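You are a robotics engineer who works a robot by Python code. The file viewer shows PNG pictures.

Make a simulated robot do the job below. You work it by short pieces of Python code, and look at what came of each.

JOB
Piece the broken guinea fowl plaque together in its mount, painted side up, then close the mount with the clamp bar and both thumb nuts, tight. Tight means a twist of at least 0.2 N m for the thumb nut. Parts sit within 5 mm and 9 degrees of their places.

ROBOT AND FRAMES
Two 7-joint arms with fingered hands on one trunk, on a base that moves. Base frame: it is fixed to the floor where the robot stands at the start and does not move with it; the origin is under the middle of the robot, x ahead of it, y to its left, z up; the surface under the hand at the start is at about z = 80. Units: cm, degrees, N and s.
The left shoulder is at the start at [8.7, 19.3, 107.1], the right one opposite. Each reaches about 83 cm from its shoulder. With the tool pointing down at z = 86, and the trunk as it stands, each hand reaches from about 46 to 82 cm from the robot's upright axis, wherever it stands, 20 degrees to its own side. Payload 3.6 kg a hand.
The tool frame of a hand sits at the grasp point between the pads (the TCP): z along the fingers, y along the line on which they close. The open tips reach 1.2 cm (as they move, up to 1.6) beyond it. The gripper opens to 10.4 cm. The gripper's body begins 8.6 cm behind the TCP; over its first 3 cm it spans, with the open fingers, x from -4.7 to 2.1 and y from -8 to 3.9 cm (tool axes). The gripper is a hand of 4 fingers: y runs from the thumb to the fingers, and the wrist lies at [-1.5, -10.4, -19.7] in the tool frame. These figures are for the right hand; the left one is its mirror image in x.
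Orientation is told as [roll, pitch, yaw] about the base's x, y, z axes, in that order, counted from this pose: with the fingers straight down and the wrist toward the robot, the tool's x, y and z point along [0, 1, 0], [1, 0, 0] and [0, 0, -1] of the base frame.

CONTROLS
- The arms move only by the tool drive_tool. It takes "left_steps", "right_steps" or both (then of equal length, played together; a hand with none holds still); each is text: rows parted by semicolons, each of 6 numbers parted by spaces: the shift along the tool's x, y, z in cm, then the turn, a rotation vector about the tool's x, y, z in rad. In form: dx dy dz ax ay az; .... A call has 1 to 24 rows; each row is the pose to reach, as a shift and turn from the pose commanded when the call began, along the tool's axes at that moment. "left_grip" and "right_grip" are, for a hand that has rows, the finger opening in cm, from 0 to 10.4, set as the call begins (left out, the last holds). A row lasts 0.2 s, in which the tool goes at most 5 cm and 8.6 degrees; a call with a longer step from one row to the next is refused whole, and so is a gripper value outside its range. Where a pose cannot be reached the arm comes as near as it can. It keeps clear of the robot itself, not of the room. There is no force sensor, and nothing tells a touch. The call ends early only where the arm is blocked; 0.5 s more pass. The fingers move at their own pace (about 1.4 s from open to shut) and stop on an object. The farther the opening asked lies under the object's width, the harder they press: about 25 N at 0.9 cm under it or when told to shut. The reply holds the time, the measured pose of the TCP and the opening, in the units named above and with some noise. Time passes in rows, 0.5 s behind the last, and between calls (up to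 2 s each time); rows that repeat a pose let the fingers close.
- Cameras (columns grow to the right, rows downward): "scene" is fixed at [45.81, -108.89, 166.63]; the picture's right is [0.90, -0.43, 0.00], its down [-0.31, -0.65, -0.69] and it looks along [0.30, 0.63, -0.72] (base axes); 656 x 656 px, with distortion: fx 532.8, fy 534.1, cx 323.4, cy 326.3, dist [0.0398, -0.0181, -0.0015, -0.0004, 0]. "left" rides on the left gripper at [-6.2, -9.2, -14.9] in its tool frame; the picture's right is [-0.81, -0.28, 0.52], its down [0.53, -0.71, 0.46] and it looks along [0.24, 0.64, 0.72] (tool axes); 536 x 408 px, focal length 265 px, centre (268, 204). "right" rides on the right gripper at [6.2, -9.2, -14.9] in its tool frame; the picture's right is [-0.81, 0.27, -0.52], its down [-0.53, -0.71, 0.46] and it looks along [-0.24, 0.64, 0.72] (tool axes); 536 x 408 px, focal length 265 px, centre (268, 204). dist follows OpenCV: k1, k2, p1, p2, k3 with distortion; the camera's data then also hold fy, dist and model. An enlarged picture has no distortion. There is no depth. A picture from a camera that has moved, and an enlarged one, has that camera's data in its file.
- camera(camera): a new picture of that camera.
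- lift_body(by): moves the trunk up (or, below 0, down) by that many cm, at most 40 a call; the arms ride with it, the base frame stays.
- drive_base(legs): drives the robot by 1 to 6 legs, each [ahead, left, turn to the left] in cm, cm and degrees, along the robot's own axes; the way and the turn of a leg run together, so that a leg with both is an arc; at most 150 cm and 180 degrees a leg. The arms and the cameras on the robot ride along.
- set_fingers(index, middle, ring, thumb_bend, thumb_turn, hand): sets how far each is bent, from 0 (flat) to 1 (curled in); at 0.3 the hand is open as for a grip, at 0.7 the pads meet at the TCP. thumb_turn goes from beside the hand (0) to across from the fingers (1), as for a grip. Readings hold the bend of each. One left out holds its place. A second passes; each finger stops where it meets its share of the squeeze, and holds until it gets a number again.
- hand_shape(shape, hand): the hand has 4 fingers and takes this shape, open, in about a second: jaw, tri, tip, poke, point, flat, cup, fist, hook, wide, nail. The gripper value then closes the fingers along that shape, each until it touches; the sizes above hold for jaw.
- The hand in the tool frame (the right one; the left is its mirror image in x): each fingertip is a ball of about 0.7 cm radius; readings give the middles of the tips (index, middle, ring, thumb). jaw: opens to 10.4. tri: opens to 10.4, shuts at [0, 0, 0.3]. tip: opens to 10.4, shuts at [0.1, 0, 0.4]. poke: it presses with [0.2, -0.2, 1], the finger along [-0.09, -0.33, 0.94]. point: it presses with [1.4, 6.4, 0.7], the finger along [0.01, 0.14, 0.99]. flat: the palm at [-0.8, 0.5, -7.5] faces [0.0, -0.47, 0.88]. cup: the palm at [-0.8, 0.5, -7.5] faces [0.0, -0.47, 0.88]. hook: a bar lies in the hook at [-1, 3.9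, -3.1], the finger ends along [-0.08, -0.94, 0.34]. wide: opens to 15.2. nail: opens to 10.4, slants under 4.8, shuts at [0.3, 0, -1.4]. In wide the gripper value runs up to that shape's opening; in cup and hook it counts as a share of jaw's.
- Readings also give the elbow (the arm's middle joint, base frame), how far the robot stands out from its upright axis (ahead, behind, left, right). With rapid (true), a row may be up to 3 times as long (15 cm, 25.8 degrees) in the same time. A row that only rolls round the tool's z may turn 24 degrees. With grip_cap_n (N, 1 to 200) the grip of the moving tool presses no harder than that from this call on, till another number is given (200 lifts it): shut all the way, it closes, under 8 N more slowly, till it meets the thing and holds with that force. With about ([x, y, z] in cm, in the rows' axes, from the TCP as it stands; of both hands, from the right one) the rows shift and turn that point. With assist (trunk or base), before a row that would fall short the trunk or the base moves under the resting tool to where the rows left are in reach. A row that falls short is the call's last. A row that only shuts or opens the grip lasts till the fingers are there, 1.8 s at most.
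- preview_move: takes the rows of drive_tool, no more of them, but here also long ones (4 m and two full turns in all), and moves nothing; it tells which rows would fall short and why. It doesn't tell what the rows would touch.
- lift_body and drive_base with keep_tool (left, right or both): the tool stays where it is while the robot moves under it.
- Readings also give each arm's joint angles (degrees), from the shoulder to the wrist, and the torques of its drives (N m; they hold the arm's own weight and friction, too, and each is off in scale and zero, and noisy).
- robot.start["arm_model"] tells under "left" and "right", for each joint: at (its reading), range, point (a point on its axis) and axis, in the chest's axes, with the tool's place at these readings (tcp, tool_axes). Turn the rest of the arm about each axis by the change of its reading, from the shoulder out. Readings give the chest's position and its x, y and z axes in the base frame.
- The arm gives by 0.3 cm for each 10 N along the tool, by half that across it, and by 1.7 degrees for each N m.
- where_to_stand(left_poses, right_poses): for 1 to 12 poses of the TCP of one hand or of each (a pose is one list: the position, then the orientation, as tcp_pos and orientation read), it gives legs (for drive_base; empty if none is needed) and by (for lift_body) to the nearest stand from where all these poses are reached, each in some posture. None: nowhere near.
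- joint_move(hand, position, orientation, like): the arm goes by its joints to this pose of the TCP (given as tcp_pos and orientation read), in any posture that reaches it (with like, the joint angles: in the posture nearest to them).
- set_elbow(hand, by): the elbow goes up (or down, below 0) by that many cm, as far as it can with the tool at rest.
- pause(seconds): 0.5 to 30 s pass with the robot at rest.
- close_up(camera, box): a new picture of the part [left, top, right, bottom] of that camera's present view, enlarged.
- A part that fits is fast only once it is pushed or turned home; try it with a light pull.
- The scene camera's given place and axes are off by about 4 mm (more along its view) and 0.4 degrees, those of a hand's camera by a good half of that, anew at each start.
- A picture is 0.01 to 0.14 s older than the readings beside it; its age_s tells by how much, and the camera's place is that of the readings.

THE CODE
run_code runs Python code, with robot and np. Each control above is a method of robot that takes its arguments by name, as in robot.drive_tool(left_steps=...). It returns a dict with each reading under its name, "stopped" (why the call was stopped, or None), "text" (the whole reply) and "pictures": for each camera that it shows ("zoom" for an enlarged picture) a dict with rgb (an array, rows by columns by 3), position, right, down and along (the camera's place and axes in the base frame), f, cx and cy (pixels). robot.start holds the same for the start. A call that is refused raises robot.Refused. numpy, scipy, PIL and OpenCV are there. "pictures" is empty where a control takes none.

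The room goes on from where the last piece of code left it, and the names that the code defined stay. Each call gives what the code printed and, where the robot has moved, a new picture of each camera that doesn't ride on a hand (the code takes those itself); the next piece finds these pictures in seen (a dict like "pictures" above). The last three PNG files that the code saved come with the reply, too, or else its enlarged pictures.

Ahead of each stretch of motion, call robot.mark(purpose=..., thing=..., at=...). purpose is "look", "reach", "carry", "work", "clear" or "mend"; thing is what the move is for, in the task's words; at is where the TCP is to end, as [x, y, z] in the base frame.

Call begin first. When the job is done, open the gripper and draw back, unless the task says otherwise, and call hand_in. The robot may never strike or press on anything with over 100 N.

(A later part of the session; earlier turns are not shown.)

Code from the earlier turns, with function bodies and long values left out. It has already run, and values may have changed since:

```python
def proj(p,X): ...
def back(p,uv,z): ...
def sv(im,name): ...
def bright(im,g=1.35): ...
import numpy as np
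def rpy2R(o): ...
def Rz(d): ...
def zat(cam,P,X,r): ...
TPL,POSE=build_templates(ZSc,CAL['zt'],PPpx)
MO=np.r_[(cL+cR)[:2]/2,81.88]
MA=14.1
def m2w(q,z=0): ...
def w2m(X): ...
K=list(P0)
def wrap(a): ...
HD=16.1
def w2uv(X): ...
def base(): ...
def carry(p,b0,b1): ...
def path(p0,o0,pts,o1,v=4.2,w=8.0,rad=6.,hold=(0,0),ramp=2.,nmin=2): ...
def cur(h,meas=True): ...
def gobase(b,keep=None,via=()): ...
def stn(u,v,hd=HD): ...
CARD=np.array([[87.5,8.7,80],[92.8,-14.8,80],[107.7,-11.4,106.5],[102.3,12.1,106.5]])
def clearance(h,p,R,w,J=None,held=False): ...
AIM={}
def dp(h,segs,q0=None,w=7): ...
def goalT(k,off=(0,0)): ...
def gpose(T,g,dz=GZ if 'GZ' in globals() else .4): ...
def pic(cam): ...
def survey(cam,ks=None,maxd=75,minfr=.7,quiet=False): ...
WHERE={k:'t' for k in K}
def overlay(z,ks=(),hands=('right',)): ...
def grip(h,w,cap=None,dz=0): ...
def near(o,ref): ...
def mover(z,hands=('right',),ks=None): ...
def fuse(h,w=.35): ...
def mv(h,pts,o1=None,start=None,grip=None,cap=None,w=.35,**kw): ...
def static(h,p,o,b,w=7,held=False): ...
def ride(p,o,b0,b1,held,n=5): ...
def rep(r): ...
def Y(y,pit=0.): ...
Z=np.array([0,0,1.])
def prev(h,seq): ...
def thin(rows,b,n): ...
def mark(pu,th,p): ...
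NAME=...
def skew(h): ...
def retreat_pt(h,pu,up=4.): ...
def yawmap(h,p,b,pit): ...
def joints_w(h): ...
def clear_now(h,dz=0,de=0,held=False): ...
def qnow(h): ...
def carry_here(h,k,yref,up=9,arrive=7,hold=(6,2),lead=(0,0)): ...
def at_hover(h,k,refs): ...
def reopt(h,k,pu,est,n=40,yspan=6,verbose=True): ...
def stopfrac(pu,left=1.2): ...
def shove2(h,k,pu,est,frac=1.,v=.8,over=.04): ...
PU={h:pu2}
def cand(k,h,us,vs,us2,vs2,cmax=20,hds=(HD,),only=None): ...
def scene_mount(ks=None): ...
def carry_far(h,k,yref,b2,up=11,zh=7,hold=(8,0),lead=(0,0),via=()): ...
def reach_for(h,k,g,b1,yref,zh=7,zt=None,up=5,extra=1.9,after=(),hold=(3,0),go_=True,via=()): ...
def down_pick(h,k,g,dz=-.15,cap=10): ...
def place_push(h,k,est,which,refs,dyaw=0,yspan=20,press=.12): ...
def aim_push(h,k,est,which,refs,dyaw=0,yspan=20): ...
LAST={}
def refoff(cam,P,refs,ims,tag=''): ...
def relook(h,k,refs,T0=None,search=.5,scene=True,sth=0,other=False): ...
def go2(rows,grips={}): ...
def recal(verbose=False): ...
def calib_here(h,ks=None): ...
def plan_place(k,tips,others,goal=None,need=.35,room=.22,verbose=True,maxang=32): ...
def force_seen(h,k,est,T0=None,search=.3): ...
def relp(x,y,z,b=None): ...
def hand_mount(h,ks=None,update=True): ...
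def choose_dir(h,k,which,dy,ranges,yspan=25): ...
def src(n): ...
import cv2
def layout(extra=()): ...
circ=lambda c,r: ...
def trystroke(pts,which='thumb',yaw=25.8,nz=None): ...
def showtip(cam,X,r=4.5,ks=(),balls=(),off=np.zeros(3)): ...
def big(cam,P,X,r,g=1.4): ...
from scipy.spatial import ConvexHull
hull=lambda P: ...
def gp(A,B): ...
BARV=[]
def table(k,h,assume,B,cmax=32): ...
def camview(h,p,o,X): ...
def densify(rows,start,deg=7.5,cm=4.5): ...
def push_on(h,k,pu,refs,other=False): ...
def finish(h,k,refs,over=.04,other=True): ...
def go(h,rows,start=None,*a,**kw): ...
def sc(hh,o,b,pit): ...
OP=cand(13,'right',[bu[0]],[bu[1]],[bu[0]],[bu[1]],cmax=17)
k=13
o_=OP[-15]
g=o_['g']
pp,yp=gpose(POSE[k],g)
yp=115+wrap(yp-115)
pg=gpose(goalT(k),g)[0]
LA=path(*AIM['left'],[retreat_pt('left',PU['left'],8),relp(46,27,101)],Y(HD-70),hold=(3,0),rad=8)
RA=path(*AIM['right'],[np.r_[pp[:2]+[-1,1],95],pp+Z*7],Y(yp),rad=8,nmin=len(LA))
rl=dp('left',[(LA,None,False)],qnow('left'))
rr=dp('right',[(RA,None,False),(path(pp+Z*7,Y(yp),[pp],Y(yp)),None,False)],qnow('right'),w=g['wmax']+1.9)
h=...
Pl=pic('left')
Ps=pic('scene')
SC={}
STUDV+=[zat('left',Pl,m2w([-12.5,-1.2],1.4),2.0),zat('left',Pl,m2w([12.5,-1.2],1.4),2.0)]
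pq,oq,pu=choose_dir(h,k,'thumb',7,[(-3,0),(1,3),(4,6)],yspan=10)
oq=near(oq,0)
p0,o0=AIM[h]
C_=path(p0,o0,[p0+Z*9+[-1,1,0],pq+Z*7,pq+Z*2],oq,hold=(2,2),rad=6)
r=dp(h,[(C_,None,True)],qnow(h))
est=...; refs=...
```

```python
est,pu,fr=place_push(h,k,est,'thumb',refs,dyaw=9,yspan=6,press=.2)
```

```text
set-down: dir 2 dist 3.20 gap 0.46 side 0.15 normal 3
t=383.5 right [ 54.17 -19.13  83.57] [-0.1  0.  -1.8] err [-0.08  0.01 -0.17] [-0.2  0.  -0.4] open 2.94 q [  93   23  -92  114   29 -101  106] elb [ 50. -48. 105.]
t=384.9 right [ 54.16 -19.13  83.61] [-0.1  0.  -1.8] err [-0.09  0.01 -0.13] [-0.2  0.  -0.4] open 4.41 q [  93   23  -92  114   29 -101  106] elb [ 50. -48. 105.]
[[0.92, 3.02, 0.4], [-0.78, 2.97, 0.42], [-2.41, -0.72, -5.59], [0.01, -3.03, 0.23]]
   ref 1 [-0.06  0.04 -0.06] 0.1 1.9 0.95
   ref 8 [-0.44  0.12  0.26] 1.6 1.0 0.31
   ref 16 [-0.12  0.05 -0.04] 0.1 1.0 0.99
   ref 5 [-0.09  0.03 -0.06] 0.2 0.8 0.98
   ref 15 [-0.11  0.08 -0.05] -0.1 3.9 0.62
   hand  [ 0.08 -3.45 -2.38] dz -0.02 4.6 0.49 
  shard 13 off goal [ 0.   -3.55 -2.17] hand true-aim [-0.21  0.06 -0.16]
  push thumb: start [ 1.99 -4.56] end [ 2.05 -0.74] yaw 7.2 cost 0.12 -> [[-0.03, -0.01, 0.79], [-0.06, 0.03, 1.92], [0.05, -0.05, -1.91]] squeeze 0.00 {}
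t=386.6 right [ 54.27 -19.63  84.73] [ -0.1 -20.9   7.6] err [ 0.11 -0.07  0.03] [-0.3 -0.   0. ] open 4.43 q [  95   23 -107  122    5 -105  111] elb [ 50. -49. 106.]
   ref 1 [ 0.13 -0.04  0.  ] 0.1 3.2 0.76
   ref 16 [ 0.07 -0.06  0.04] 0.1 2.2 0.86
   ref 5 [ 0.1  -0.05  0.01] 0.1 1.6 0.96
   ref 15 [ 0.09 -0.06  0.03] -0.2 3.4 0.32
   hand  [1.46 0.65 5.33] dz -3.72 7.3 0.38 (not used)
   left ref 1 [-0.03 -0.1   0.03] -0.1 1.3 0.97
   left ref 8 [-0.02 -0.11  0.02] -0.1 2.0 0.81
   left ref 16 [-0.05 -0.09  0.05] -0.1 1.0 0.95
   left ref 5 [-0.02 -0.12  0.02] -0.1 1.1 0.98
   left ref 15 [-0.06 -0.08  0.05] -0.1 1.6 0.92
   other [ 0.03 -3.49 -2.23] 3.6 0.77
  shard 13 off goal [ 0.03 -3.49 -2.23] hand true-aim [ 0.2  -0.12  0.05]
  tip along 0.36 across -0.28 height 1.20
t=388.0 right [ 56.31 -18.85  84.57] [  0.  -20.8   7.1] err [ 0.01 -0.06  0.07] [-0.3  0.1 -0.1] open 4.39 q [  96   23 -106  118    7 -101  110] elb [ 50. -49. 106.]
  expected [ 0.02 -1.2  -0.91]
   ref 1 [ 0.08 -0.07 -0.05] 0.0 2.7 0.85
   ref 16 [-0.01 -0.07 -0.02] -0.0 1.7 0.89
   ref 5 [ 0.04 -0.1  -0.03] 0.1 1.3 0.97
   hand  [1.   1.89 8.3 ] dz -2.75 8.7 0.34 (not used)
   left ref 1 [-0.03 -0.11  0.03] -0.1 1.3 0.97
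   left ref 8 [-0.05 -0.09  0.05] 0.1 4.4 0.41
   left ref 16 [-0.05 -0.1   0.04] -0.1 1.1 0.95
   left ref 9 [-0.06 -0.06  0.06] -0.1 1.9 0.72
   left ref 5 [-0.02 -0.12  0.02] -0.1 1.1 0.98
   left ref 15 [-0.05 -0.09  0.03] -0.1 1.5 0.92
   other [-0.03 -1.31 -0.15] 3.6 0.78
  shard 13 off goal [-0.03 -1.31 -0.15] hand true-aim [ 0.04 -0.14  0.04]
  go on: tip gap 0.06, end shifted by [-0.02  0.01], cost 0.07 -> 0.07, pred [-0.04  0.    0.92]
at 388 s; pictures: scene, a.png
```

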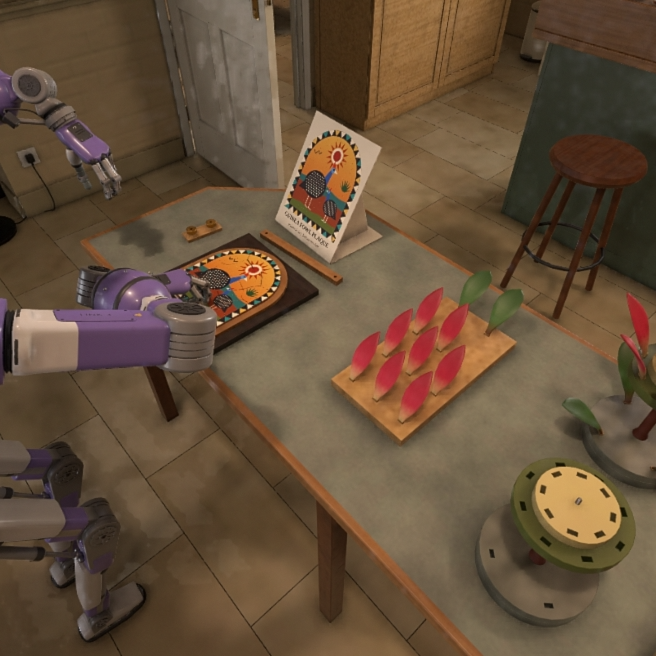

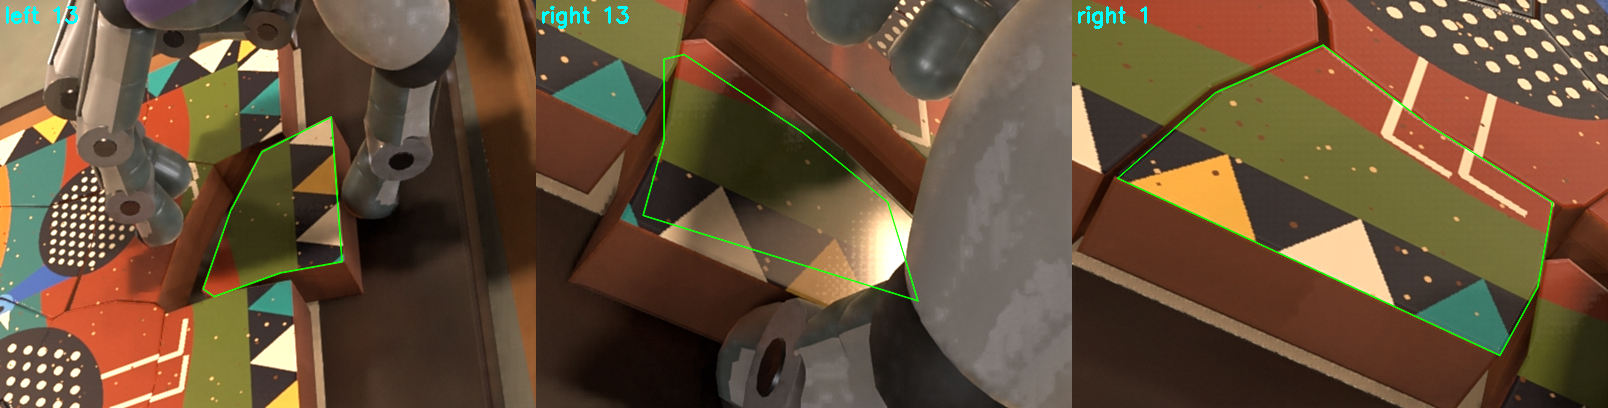

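```python
LAST['pu']['E']=LAST['pu']['E']+[.04,0]; est=finish(h,k,[1,16,5,9,15],over=.27); hand_mount('left')
sv(bright(showtip('left',m2w([2,1],1.45),6,[],[]),1.3),'b.png')
```

```text
t=389.1 right [ 57.79 -18.49  84.61] [  0.  -20.8   7.1] err [-0.12 -0.03  0.1 ] [-0.3  0.1 -0.1] open 4.43 q [  96   23 -105  116    7  -98  109] elb [ 51. -49. 106.]
  expected [-0.02  0.    1.43]
   ref 1 [ 0.1  -0.01 -0.01] -0.0 2.3 0.92
   ref 16 [ 0.04 -0.01  0.01] 0.0 1.6 0.92
   ref 5 [ 0.07 -0.02 -0.01] 0.1 1.0 0.97
   hand  [ 0.68  2.68 10.45] dz -2.17 7.9 0.35 (not used)
   left ref 1 [-0.03 -0.11  0.03] -0.1 1.4 0.97
   left ref 16 [-0.06 -0.09  0.04] -0.1 1.1 0.94
   left ref 5 [-0.02 -0.12  0.01] -0.1 1.1 0.98
   left ref 9 [-0.07 -0.04  0.07] -0.1 2.2 0.82
   left ref 15 [-0.06 -0.09  0.04] -0.1 1.4 0.82
   other [-0.03  0.14  0.16] 3.8 0.79
  shard 13 off goal [-0.03  0.14  0.16] hand true-aim [-0.05 -0.04  0.1 ]
  in the mount (left camera, offset [-0.02 -0.13  0.  ]): 1 [-0.04, 0.21, 0.09]; 3 [-0.17, 0.12, 0.62]; 5 [-0.05, 0.14, 0.14]; 7 [-0.04, 0.13, -0.2]; 9 [0.04, 0.23, -0.09]; 10 [-0.08, 0.16, -1.79]; 13 [-0.1, 0.12, 0.16]; 15 [0.02, 0.11, -1.4]; 16 [0.05, 0.1, 0.79]; 17 [-0.06, 0.09, 0.63]
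at 389 s; pictures: scene, a.png, b.png
```

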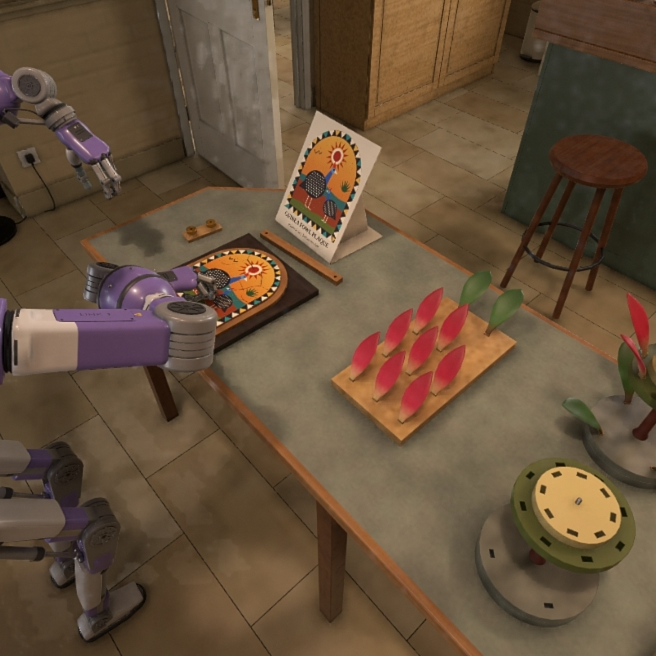

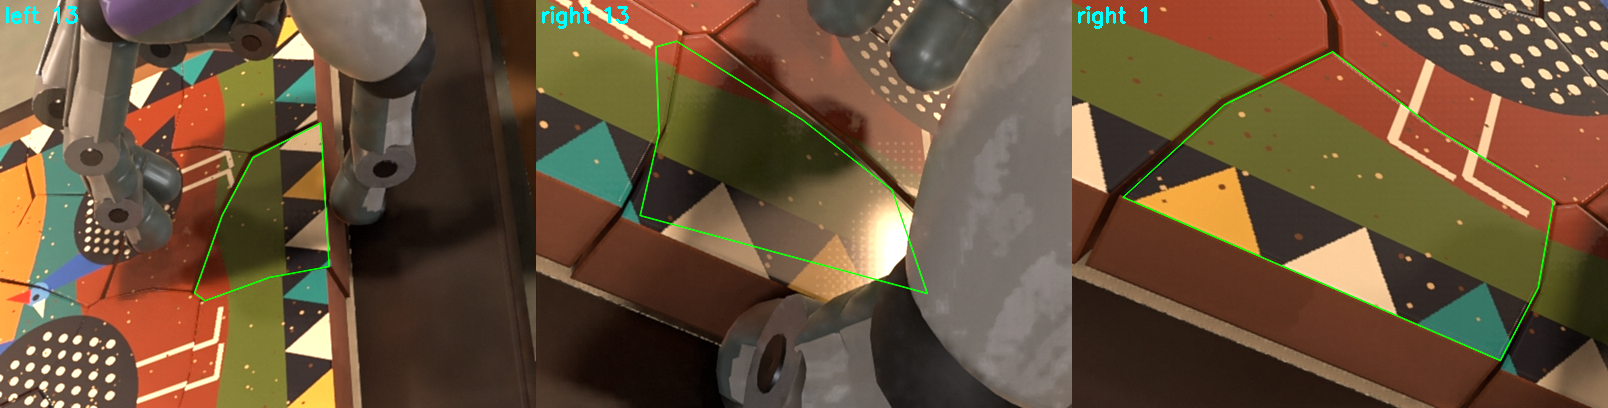

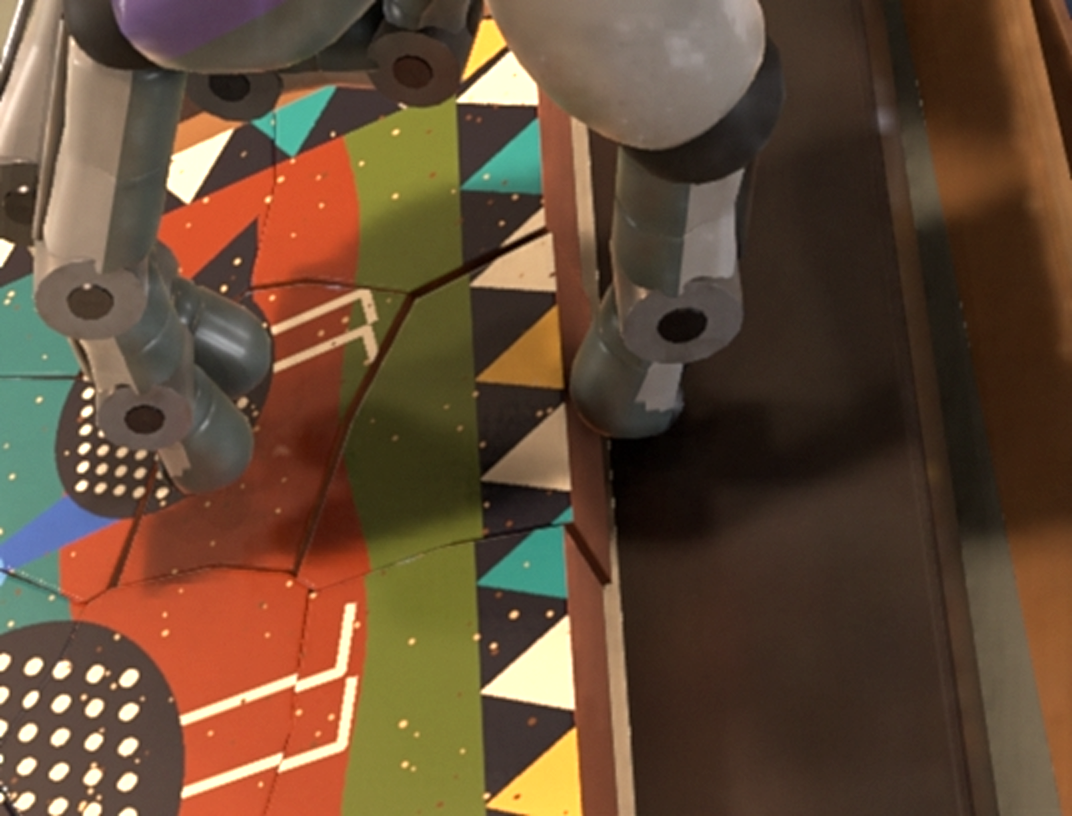

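```python
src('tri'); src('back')
def avg(zs): z=dict(zs[0]); z['rgb']=np.mean([q['rgb'].astype(float) for q in zs],0).astype(np.uint8); return z
SCa={n:avg(v) for n,v in SC.items()}; print({n:(z['rgb'].shape,round(z['f'])) for n,z in SCa.items()})
sv(bright(np.vstack([np.hstack([SCa[n]['rgb'] for n in ('sl','hl','n1')]),np.hstack([SCa[n]['rgb'] for n in ('sr','hr','n2')])]),1.3),'a.png')
def holefit(z,X,rmax=1.0,show=False):
    """dark ellipse near the projection of X: centre (pixels) and contour"""
    im=z['rgb'].astype(float); c=proj(z,np.array(X,float)[None])[0]; s=z['f']/((np.array(X)-z['position'])@z['along']); gch=cv2.GaussianBlur(im[...,0],(0,0),1.0)
    yy,xx=np.mgrid[:im.shape[0],:im.shape[1]]; d=np.hypot(xx-c[0],yy-c[1])/s; wood=np.percentile(gch[d<.9],70); m=((gch<wood*.72)&(d<rmax)).astype(np.uint8)
    n,lab,stt,cen=cv2.connectedComponentsWithStats(m); i=1+np.argmin([np.hypot(*(cen[j]-c))+1e4*(stt[j,4]<s*s*.05) for j in range(1,n)])
    cs,_=cv2.findContours((lab==i).astype(np.uint8),cv2.RETR_EXTERNAL,cv2.CHAIN_APPROX_NONE); C=cs[0][:,0].astype(float); C=C[ConvexHull(C).vertices]
    return C
def circfit(P):
    A=np.c_[2*P,np.ones(len(P))]; x=np.linalg.lstsq(A,(P**2).sum(1),rcond=None)[0]; r=np.sqrt(x[2]+x[:2]@x[:2]); return x[:2],r,np.std(np.linalg.norm(P-x[:2],axis=1))
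def backs(z,C,zz): return np.array([back(z,c,zz) for c in C])
for nm,X,zs in (('hl',[82.3,2.5,81.4],BARV[0::2]+[SCa['hl']]),('hr',[91,-21,81.4],BARV[1::2]+[SCa['hr']])):
    for z in zs:
        C=holefit(z,X); o=[circfit(backs(z,C,zz)[:,:2]) for zz in (81.3,81.5)]; print(nm,z['position'].round(),o[0][0].round(2),o[1][0].round(2),'r %.3f sd %.3f'%o[0][1:])
```

```text
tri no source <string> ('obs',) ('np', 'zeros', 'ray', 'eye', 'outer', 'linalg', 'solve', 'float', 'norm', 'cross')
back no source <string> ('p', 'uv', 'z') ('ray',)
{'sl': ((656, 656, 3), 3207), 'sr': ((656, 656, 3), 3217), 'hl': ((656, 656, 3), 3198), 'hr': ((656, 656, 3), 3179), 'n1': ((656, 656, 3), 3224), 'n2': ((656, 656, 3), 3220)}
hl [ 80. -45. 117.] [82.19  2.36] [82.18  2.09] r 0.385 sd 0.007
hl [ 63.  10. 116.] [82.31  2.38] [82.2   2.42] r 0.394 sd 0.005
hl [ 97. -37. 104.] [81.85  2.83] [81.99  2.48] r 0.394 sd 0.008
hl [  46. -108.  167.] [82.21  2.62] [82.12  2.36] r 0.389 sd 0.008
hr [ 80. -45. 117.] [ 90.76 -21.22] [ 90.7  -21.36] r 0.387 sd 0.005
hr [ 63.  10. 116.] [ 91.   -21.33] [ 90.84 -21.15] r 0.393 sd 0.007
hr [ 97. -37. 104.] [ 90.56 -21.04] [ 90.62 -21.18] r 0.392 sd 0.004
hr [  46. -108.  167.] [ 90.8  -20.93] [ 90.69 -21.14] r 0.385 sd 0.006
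at 389 s; pictures: a.png
```

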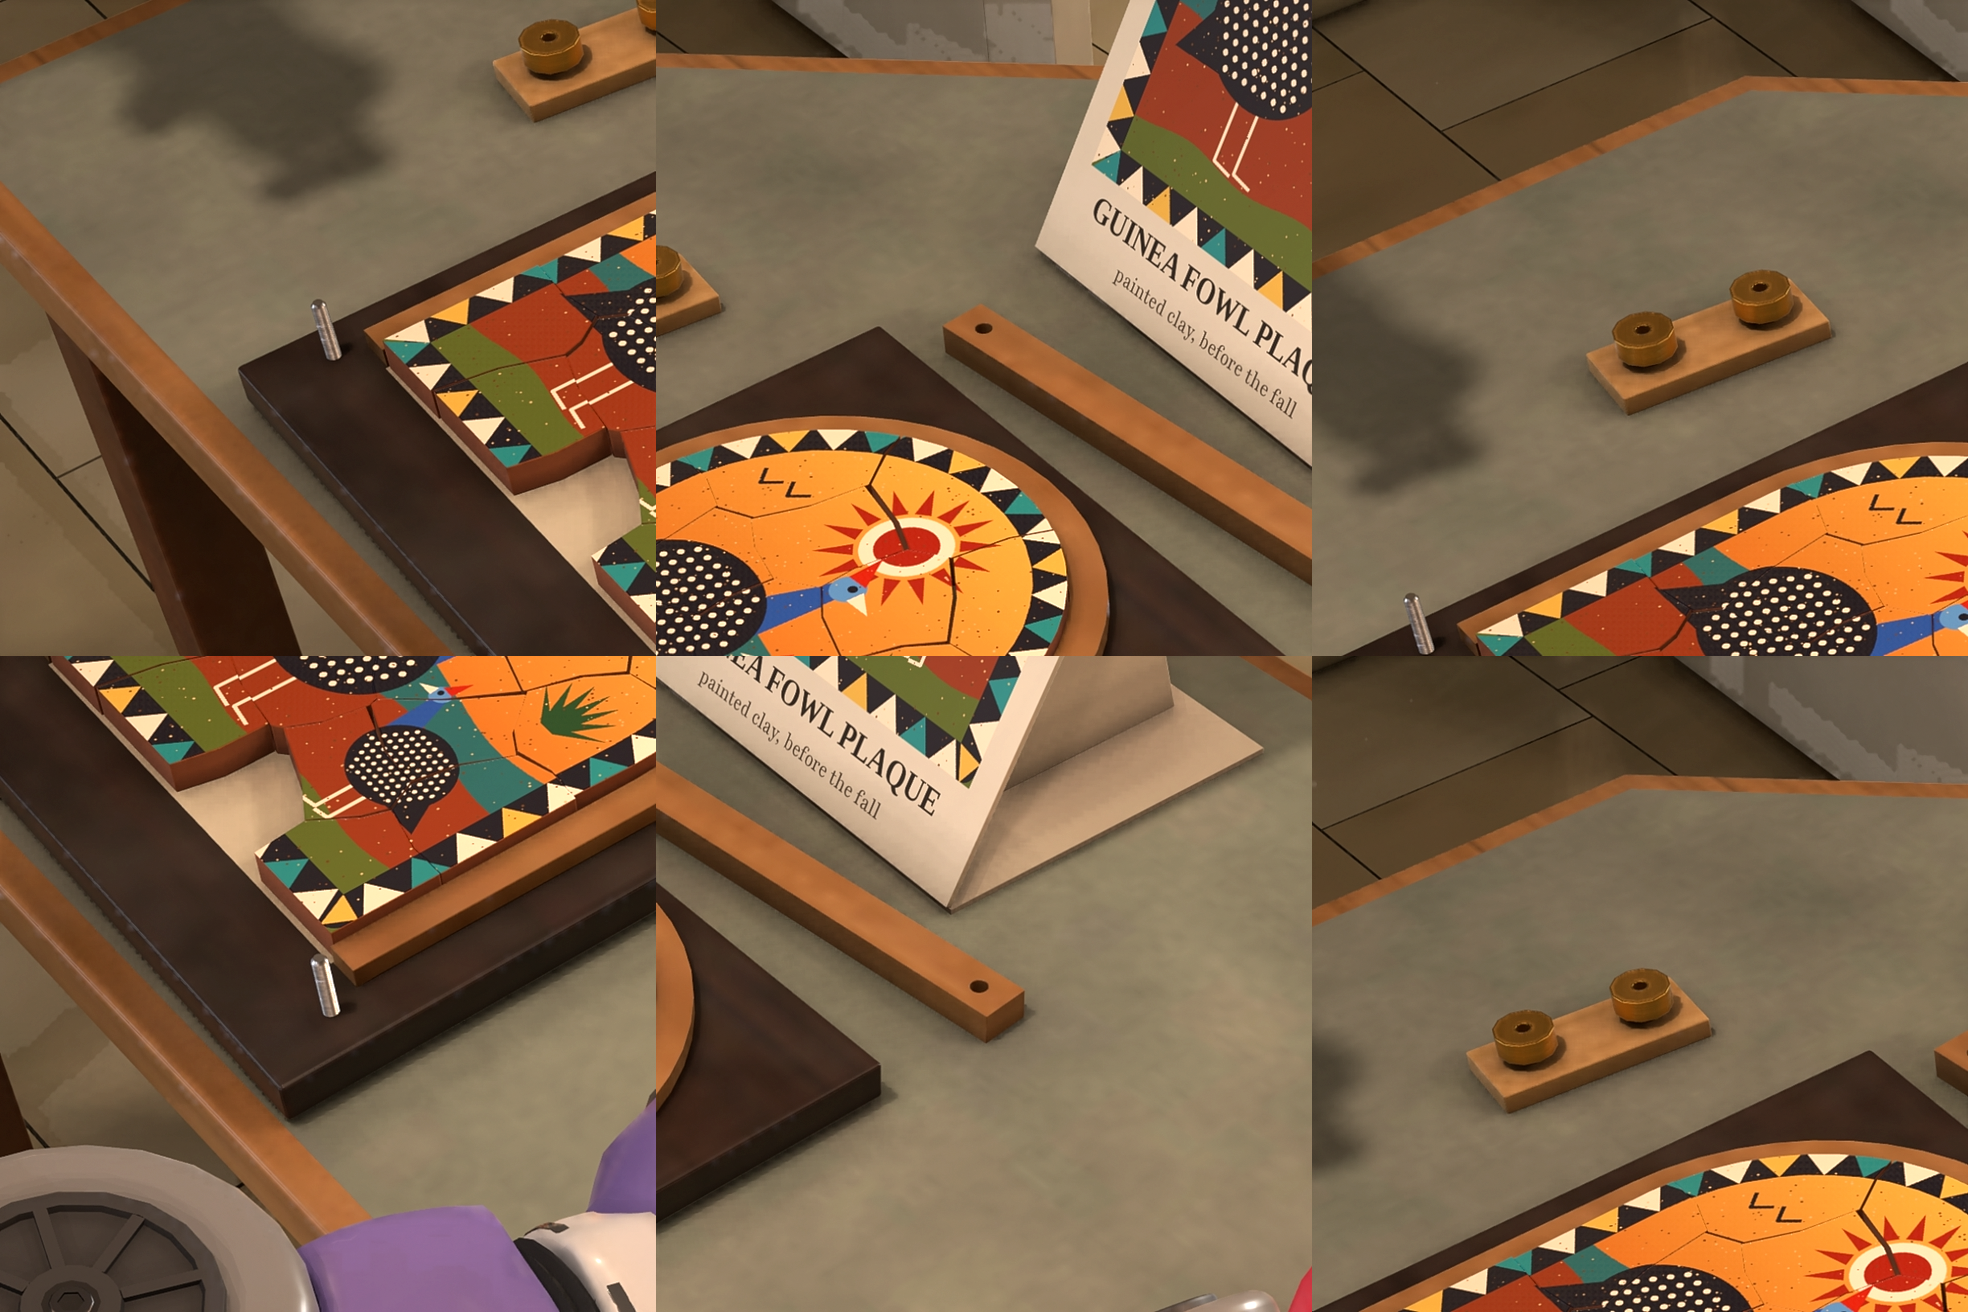

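```python
HL=np.array([82.12,2.35,81.5]); HR=np.array([90.71,-21.2,81.5]); BC=(HL+HR)/2; BYAW=np.degrees(np.arctan2(*(HL-HR)[[1,0]]))-90; print(BC,BYAW)
SL=m2w([-12.5,-1.2],0); SR=m2w([12.5,-1.2],0); print(SL,SR,w2uv(SL[:2]),w2uv(SR[:2]))
N1=np.array([64.5,11.6,82.5]); N2=np.array([70.1,12.3,82.5])
def yawrange(hh,p,b,th=12):
    ys=np.arange(-180,180,15); m=np.array([static(hh,p,Y(y+HD),b,4) for y in ys]); ok=m>=th
    if ok.all(): return 'all'
    if not ok.any(): return 'none'
    i0=np.nonzero(~ok)[0][0]; best=(0,0); n=0
    for j in range(1,len(ys)+1):
        if ok[(i0+j)%len(ys)]: n+=1; best=max(best,(n,(i0+j)%len(ys)))
        else: n=0
    return '%d..%d(%d)'%(ys[(best[1]-best[0]+1)%len(ys)],ys[best[1]],15*(best[0]-1))
for u,v in ((10,-36),(14,-36),(18,-36),(14,-44),(18,-44),(22,-44),(18,-30),(10,-28),(6,-36)):
    b=stn(u,v); print((u,v),'bar pick %d place %d'%(static('left',BC-Z*.1,Y(BYAW),b,4),static('left',(SL+SR)/2+Z*3,Y(MA-180),b,4)),'| L@SL',yawrange('left',SL+Z*3,b),'L@SR',yawrange('left',SR+Z*3,b),'R@SR',yawrange('right',SR+Z*3,b),'L@N2',yawrange('left',N2,b))
```

```text
[86.415 -9.425 81.5  ] 20.039736393575083
[50.9907192  -4.97160671 82.18696232] [ 57.06322528 -29.22288853  82.18696232] [ 47.61212067 -18.91708971] [ 46.72122211 -43.90121066]
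(10, -36) bar pick 18 place 26 | L@SL 135..-60(165) L@SR 150..15(225) R@SR 75..-120(165) L@N2 -75..105(180)
(14, -36) bar pick 18 place 26 | L@SL 120..-75(165) L@SR 135..0(225) R@SR 90..-105(165) L@N2 -90..120(210)
(18, -36) bar pick 18 place 28 | L@SL 120..-105(135) L@SR 135..-90(135) R@SR 120..-90(150) L@N2 -135..105(240)
(14, -44) bar pick 18 place 26 | L@SL 135..-60(165) L@SR 105..-90(165) R@SR 90..-105(165) L@N2 -75..120(195)
(18, -44) bar pick 18 place 25 | L@SL 135..-75(150) L@SR 90..-105(165) R@SR 105..-90(165) L@N2 -105..120(225)
(22, -44) bar pick 18 place 18 | L@SL 165..-105(90) L@SR 105..-135(120) R@SR 120..-105(135) L@N2 -150..105(255)
(18, -30) bar pick 18 place 28 | L@SL 105..-105(150) L@SR 165..-15(180) R@SR 120..-105(135) L@N2 -150..90(240)
(10, -28) bar pick -99 place 26 | L@SL 120..-60(180) L@SR -165..0(165) R@SR 75..-135(150) L@N2 -90..105(195)
(6, -36) bar pick -99 place 25 | L@SL 150..-30(180) L@SR 165..30(225) R@SR 45..-135(180) L@N2 -45..90(135)
at 389 s; pictures: none, as the robot has not moved
```

```python
b1=stn(13,-37)
def relb(b,x,y,z): return np.r_[b[:2]+Rz(b[2])[:2,:2]@[x,y],z]
Xs=np.array([SR+Z*3,SL+Z*3])
for x,y,z,yw in ((38,-24,94,70),(38,-24,94,85),(40,-24,94,85),(42,-24,93,90),(42,-26,96,95),(44,-24,93,100)):
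    p=relb(b1,x,y,z); R=rpy2R(Y(yw+HD)); c=p+R@[6.2,-9.2,-14.9]; print((x,y,z,yw),camview('right',p,Y(yw+HD),Xs),round(static('right',p,Y(yw+HD),b1,5)),round(static('right',relb(base(),x,y,z),Y(yw+HD),base(),5)),w2m(c).round(1),round(c[2]-MO[2],1))
print(camview('left',(SL+SR)/2+Z*4.4,Y(MA-180),np.array([SL+Z*4.5,SL,SR+Z*4.5,SR])), camview('left',BC+Z*7,Y(BYAW),np.array([HL,HR])),camview('left',BC+Z*2,Y(BYAW),np.array([HL,HR])))
print(CARD, [clearance('left',BC+Z*z,rpy2R(Y(BYAW)),w) for z in (0,7) for w in (3.8,4.5)])
```

```text
(38, -24, 94, 70) [[194, 137], [218, 33]] 19 19 [36.3 -5. ] 26.7
(38, -24, 94, 85) [[230, 147], [273, 67]] 25 25 [38.3 -3. ] 26.7
(40, -24, 94, 85) [[216, 139], [264, 60]] 28 28 [38.2 -1. ] 26.7
(42, -24, 93, 90) [[217, 128], [275, 60]] 28 28 [38.7  1.8] 25.7
(42, -26, 96, 95) [[227, 140], [286, 81]] 28 28 [41.2  2.7] 28.7
(44, -24, 93, 100) [[229, 127], [299, 77]] 28 28 [39.5  5.5] 25.7
[[449, 150], [451, 190], [142, 332], [185, 338]] [[204, 341], [452, 206]] [[163, 335], [451, 170]]
[[ 87.5   8.7  80. ]
 [ 92.8 -14.8  80. ]
 [107.7 -11.4 106.5]
 [102.3  12.1 106.5]] [(np.float64(1.421021277913306), 'card'), (np.float64(1.0945903339930565), 'card'), (np.float64(4.852476272499953), 'card'), (np.float64(4.5512895350725975), 'card')]
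at 389 s; pictures: none, as the robot has not moved
```

```python
b0=base(); pp=BC-Z*.1; hov=carry(pp+Z*7,b1,b0); oh=Y(BYAW+b0[2]-b1[2])
RA=path(*AIM['right'],[retreat_pt('right',PU['right'],8),relp(41,-23,93)],Y(HD+88),hold=(3,0),rad=8)
LA=path(*AIM['left'],[np.r_[hov[:2]+[-4,4],95],hov],oh,rad=8,hold=(0,1),nmin=len(RA)+2)
rr=dp('right',[(RA,None,False)],qnow('right')); rep(rr); rl=dp('left',[(LA,b0,False)]+ride(hov,oh,b0,b1,False)+[(path(pp+Z*7,Y(BYAW),[pp],Y(BYAW)),b1,False)],qnow('left'),w=4.0); rep(rl); print(len(RA),len(LA))
print(min(np.linalg.norm(LA[i][0]-RA[min(i,len(RA)-1)][0]) for i in range(len(LA))))
if rr and rl and min(rr['clear'][0],rl['clear'][0])>1 and prev('left',thin(LA,b0,8)+[(pp,Y(BYAW),b1)]):
    h='left'; mark('reach','clamp bar',pp); go2({'right':RA,'left':LA},{'left':4.0}); PU['right']=None; gobase(b1)
    hand_mount('right'); sv(pic('left')['rgb'],'b.png'); sv(mover(pic('right'),()),'c.png')
```

```text
cost 25 margin 9 clear 11.2 table psi [85, 80, 80, 80, 80, 80, 80, 80, 80, 80, 80, 80, 80, 80, 80, 80] end q [77, 71, -52, 112, 108, -72, -55]
  cost 10 margin 37 clear 1.3 card psi [85, 85, 85, 85, 85, 85, 85, 85, 85, 85, 85, 85, 85, 85, 85, 85, 85, 85, 85, 85, 85, 85, 85, 85, 85, 85, 85] end q [99, 14, -90, 61, 42, -58, 65]
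16 18
28.034200544329057
  preview: ok
t=393.1 right [ 55.25 -40.85  93.06] [ 0.000e+00 -1.000e-01  1.042e+02] err [-0.15 -0.06  0.06] [ 0.  -0.1  0.1] open 4.37 q [ 128   73 -113  112  122  -56  -64] elb [ 40. -72. 119.]
t=393.1 left [73.22 -7.27 88.26] [ 0.3 -0.1 20. ] err [-0.01  0.24 -0.14] [ 0.3 -0.1 -0.1] open 3.97 q [108  17 -94  67  50 -62  66] elb [ 38.   4. 113.]
t=394.9 base [ 22.54 -32.08  16.1 ] uv [ 12.8 -37.1] aim [ 22.8 -31.9  16.1]
  in the mount (right camera, offset [ 0.1  -0.04  0.  ]): 1 [-0.06, 0.19, -0.02]; 2 [-0.05, 0.02, 0.79]; 4 [0.05, 0.15, 0.61]; 5 [-0.07, 0.14, 0.17]; 6 [-0.02, 0.09, 0.93]; 8 [0.03, 0.13, 1.09]; 9 [0.07, 0.19, -0.15]; 13 [-0.09, 0.1, 0.4]; 15 [0.04, 0.12, -1.39]; 16 [0.04, 0.11, 0.8]
at 395 s; pictures: scene, b.png, c.png
```

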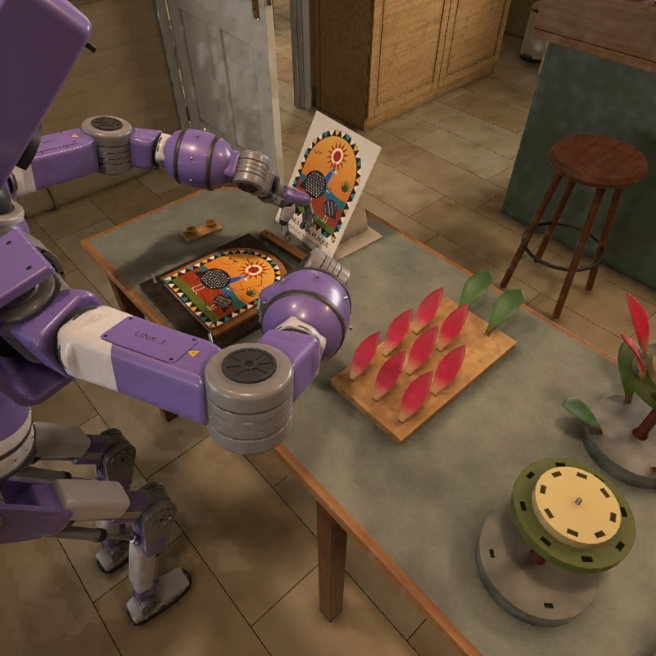

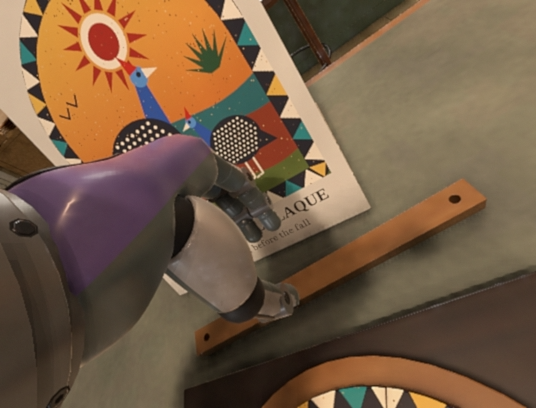

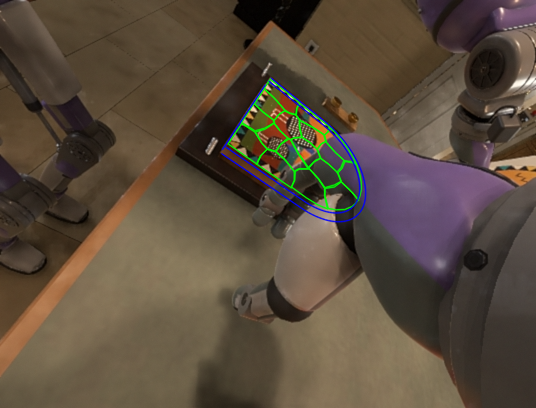

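```python
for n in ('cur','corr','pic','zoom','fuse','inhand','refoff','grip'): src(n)
def holes(h,guess,zz):
    P=pic(h); p,o=cur(h); out=[]; ims=[]
    for X in guess:
        z=zat(h,P,X,1.6); C=holefit(z,X); c,r,sd=circfit(backs(z,C,zz)[:,:2]); out.append(np.r_[c,zz]); im=np.ascontiguousarray(z['rgb']).copy(); cv2.polylines(im,[C.astype(np.int32)],True,(0,255,0),1); ims.append(im)
        print('  hole',c.round(2),'r %.3f sd %.3f'%(r,sd),'cam',z['position'].round(2),P['position'].round(2))
    sv(bright(np.hstack(ims),1.3),'a.png'); return np.array(out),(p,o),P
Hs,(p,o),P=holes(h,[HL,HR],81.5); print(np.linalg.norm(Hs[0]-Hs[1]),Hs.mean(0),np.degrees(np.arctan2(*(Hs[0]-Hs[1])[[1,0]]))-90,p,o,AIM[h])
```

```text
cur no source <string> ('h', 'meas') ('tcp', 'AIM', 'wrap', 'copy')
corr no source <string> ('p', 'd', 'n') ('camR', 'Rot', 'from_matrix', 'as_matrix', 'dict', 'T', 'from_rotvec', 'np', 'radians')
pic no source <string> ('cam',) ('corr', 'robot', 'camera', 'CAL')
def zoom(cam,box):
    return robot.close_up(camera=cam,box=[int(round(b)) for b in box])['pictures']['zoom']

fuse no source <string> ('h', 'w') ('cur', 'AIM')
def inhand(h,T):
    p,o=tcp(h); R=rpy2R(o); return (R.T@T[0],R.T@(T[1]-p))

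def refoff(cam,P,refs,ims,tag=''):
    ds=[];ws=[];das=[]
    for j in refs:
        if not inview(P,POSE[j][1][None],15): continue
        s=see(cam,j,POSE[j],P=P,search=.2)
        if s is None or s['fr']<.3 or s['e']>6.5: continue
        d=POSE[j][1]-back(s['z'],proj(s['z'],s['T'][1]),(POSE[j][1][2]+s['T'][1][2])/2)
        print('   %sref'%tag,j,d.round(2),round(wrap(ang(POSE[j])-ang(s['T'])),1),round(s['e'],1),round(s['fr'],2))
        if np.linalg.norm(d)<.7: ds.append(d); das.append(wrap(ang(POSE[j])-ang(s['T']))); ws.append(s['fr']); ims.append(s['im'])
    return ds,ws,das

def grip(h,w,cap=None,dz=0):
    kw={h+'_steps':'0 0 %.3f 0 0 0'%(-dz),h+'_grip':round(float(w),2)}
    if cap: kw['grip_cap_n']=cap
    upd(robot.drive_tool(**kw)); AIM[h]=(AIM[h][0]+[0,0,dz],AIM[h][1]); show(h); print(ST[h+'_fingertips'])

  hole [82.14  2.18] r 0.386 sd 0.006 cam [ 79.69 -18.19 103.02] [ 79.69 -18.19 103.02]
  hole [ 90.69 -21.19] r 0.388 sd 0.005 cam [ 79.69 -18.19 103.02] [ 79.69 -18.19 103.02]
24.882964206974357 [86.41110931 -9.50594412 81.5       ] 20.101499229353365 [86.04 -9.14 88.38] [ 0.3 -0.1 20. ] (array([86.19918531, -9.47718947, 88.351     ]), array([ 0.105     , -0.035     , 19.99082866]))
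at 395 s; pictures: a.png
```

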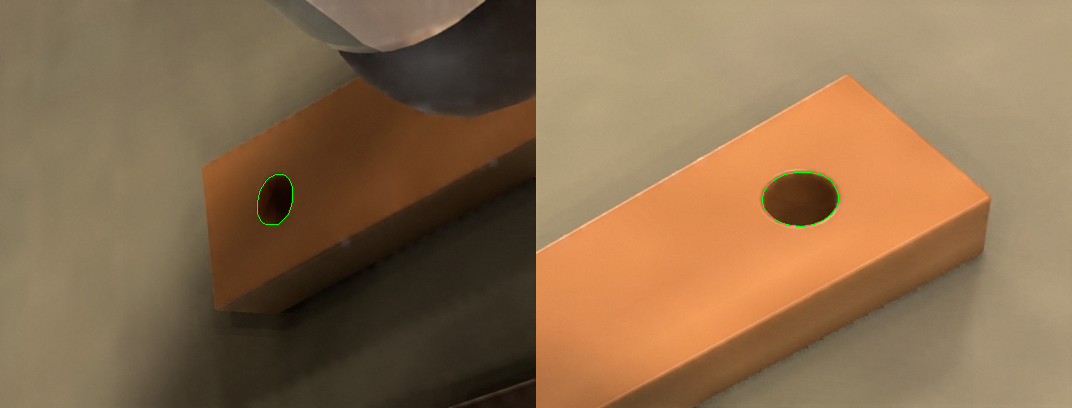

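```python
tgt=np.array([86.44,-9.46,81.35]); mv(h,[tgt+Z*4,tgt],Y(20.1),start=((p+AIM[h][0])/2,o),v=2.2,rad=2)
Hs,(p,o),P=holes(h,Hs,81.45); print(np.linalg.norm(Hs[0]-Hs[1]),Hs.mean(0)-p,np.degrees(np.arctan2(*(Hs[0]-Hs[1])[[1,0]]))-90,p,o); sv(P['rgb'],'b.png')
```

```text
t=396.6 left [86.6  -9.29 81.27] [ 0.3 -0.1 20. ] err [ 0.08  0.34 -0.07] [ 0.5 -0.2 -0.1] open 3.97 q [101  12 -95  58  45 -55  66] elb [ 51.   0. 109.]
  hole [82.15  2.21] r 0.386 sd 0.004 cam [ 80.18 -18.43  95.97] [ 80.18 -18.43  95.97]
  hole [ 90.76 -21.3 ] r 0.392 sd 0.006 cam [ 80.18 -18.43  95.97] [ 80.18 -18.43  95.97]
25.03888568005437 [-0.14331548 -0.25447249  0.18      ] 20.103293408773197 [86.6  -9.29 81.27] [ 0.3 -0.1 20. ]
at 397 s; pictures: scene, a.png, b.png
```

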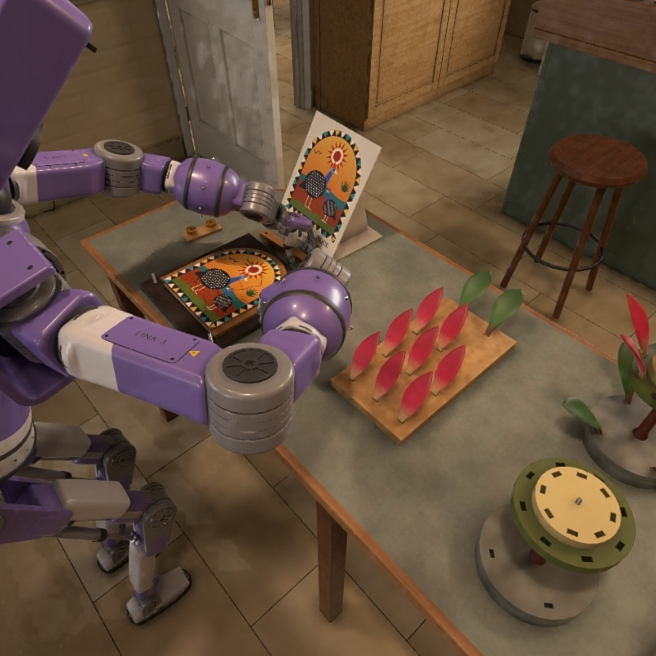

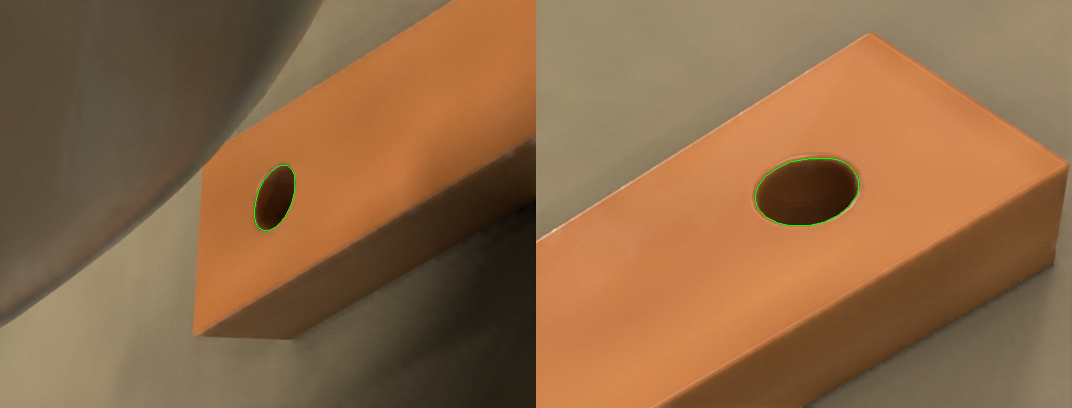

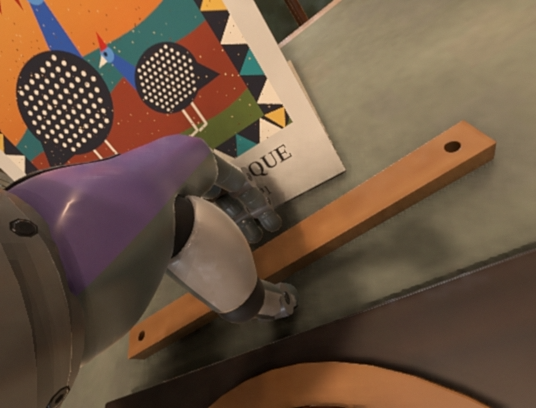

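```python
grip(h,1.2,cap=15)
Hs,(p,o),P=holes(h,Hs,p[2]+.18); R=rpy2R(o); BH=(Hs-p)@R; print(BH.round(3),np.linalg.norm(Hs[0]-Hs[1]))
# studs, seen from the right hand
Pr=pic('right'); zs=[zat('right',Pr,X+Z*1.4,2.0) for X in (SL,SR)]; STUDV+=zs
def studov(z,X,r=.3,hh=2.78,s=2):
    im=cv2.resize(np.ascontiguousarray(z['rgb']),None,fx=s,fy=s,interpolation=cv2.INTER_CUBIC); t=np.linspace(0,6.284,40); c=np.c_[np.cos(t),np.sin(t),0*t]
    for rr_,zz in ((r,0),(r,hh-.1),(r-.1,hh)): cv2.polylines(im,[np.round((proj(z,X+c*rr_+Z*zz)*s+(s-1)/2)*16).astype(np.int32)],True,(0,255,0),1,cv2.LINE_AA,4)
    return im
def crop(im,z,X,s=2,w=180):
    c=(proj(z,(X+Z*1.4)[None])[0]*s).astype(int); pad=np.pad(im,((400,400),(400,400),(0,0))); return pad[c[1]+400-int(w*1.3):c[1]+400+int(w*1.3),c[0]+400-w:c[0]+400+w]
VS=[(STUDV[1],SL),(STUDV[5],SL),(STUDV[7],SL),(SCa['sl'],SL),(STUDV[3],SL),(STUDV[0],SR),(STUDV[2],SR),(STUDV[8],SR),(SCa['sr'],SR),(STUDV[6],SR)]
ims=[crop(studov(z,X),z,X) for z,X in VS]; sv(bright(np.vstack([np.hstack(ims[:5]),np.hstack(ims[5:])]),1.2),'b.png')
```

```text
t=397.9 left [86.6  -9.27 81.26] [ 0.3 -0.1 20. ] err [ 0.05  0.24 -0.05] [ 0.3 -0.1 -0.1] open 1.79 q [101  13 -95  58  45 -55  66] elb [ 51.   0. 109.]
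[[-0.94, 1.54, 0.38], [0.91, 1.57, 0.32], [2.48, -0.7, -6.02], [0.12, -1.68, 0.31]]
  hole [82.62  2.47] r 0.385 sd 0.008 cam [ 80.18 -18.41  95.96] [ 80.18 -18.41  95.96]
  hole [ 90.56 -21.36] r 0.392 sd 0.008 cam [ 80.18 -18.41  95.96] [ 80.18 -18.41  95.96]
[[ 12.391   0.279  -0.125]
 [-12.71   -0.412  -0.257]] 25.111766025636317
at 398 s; pictures: scene, a.png, b.png
```

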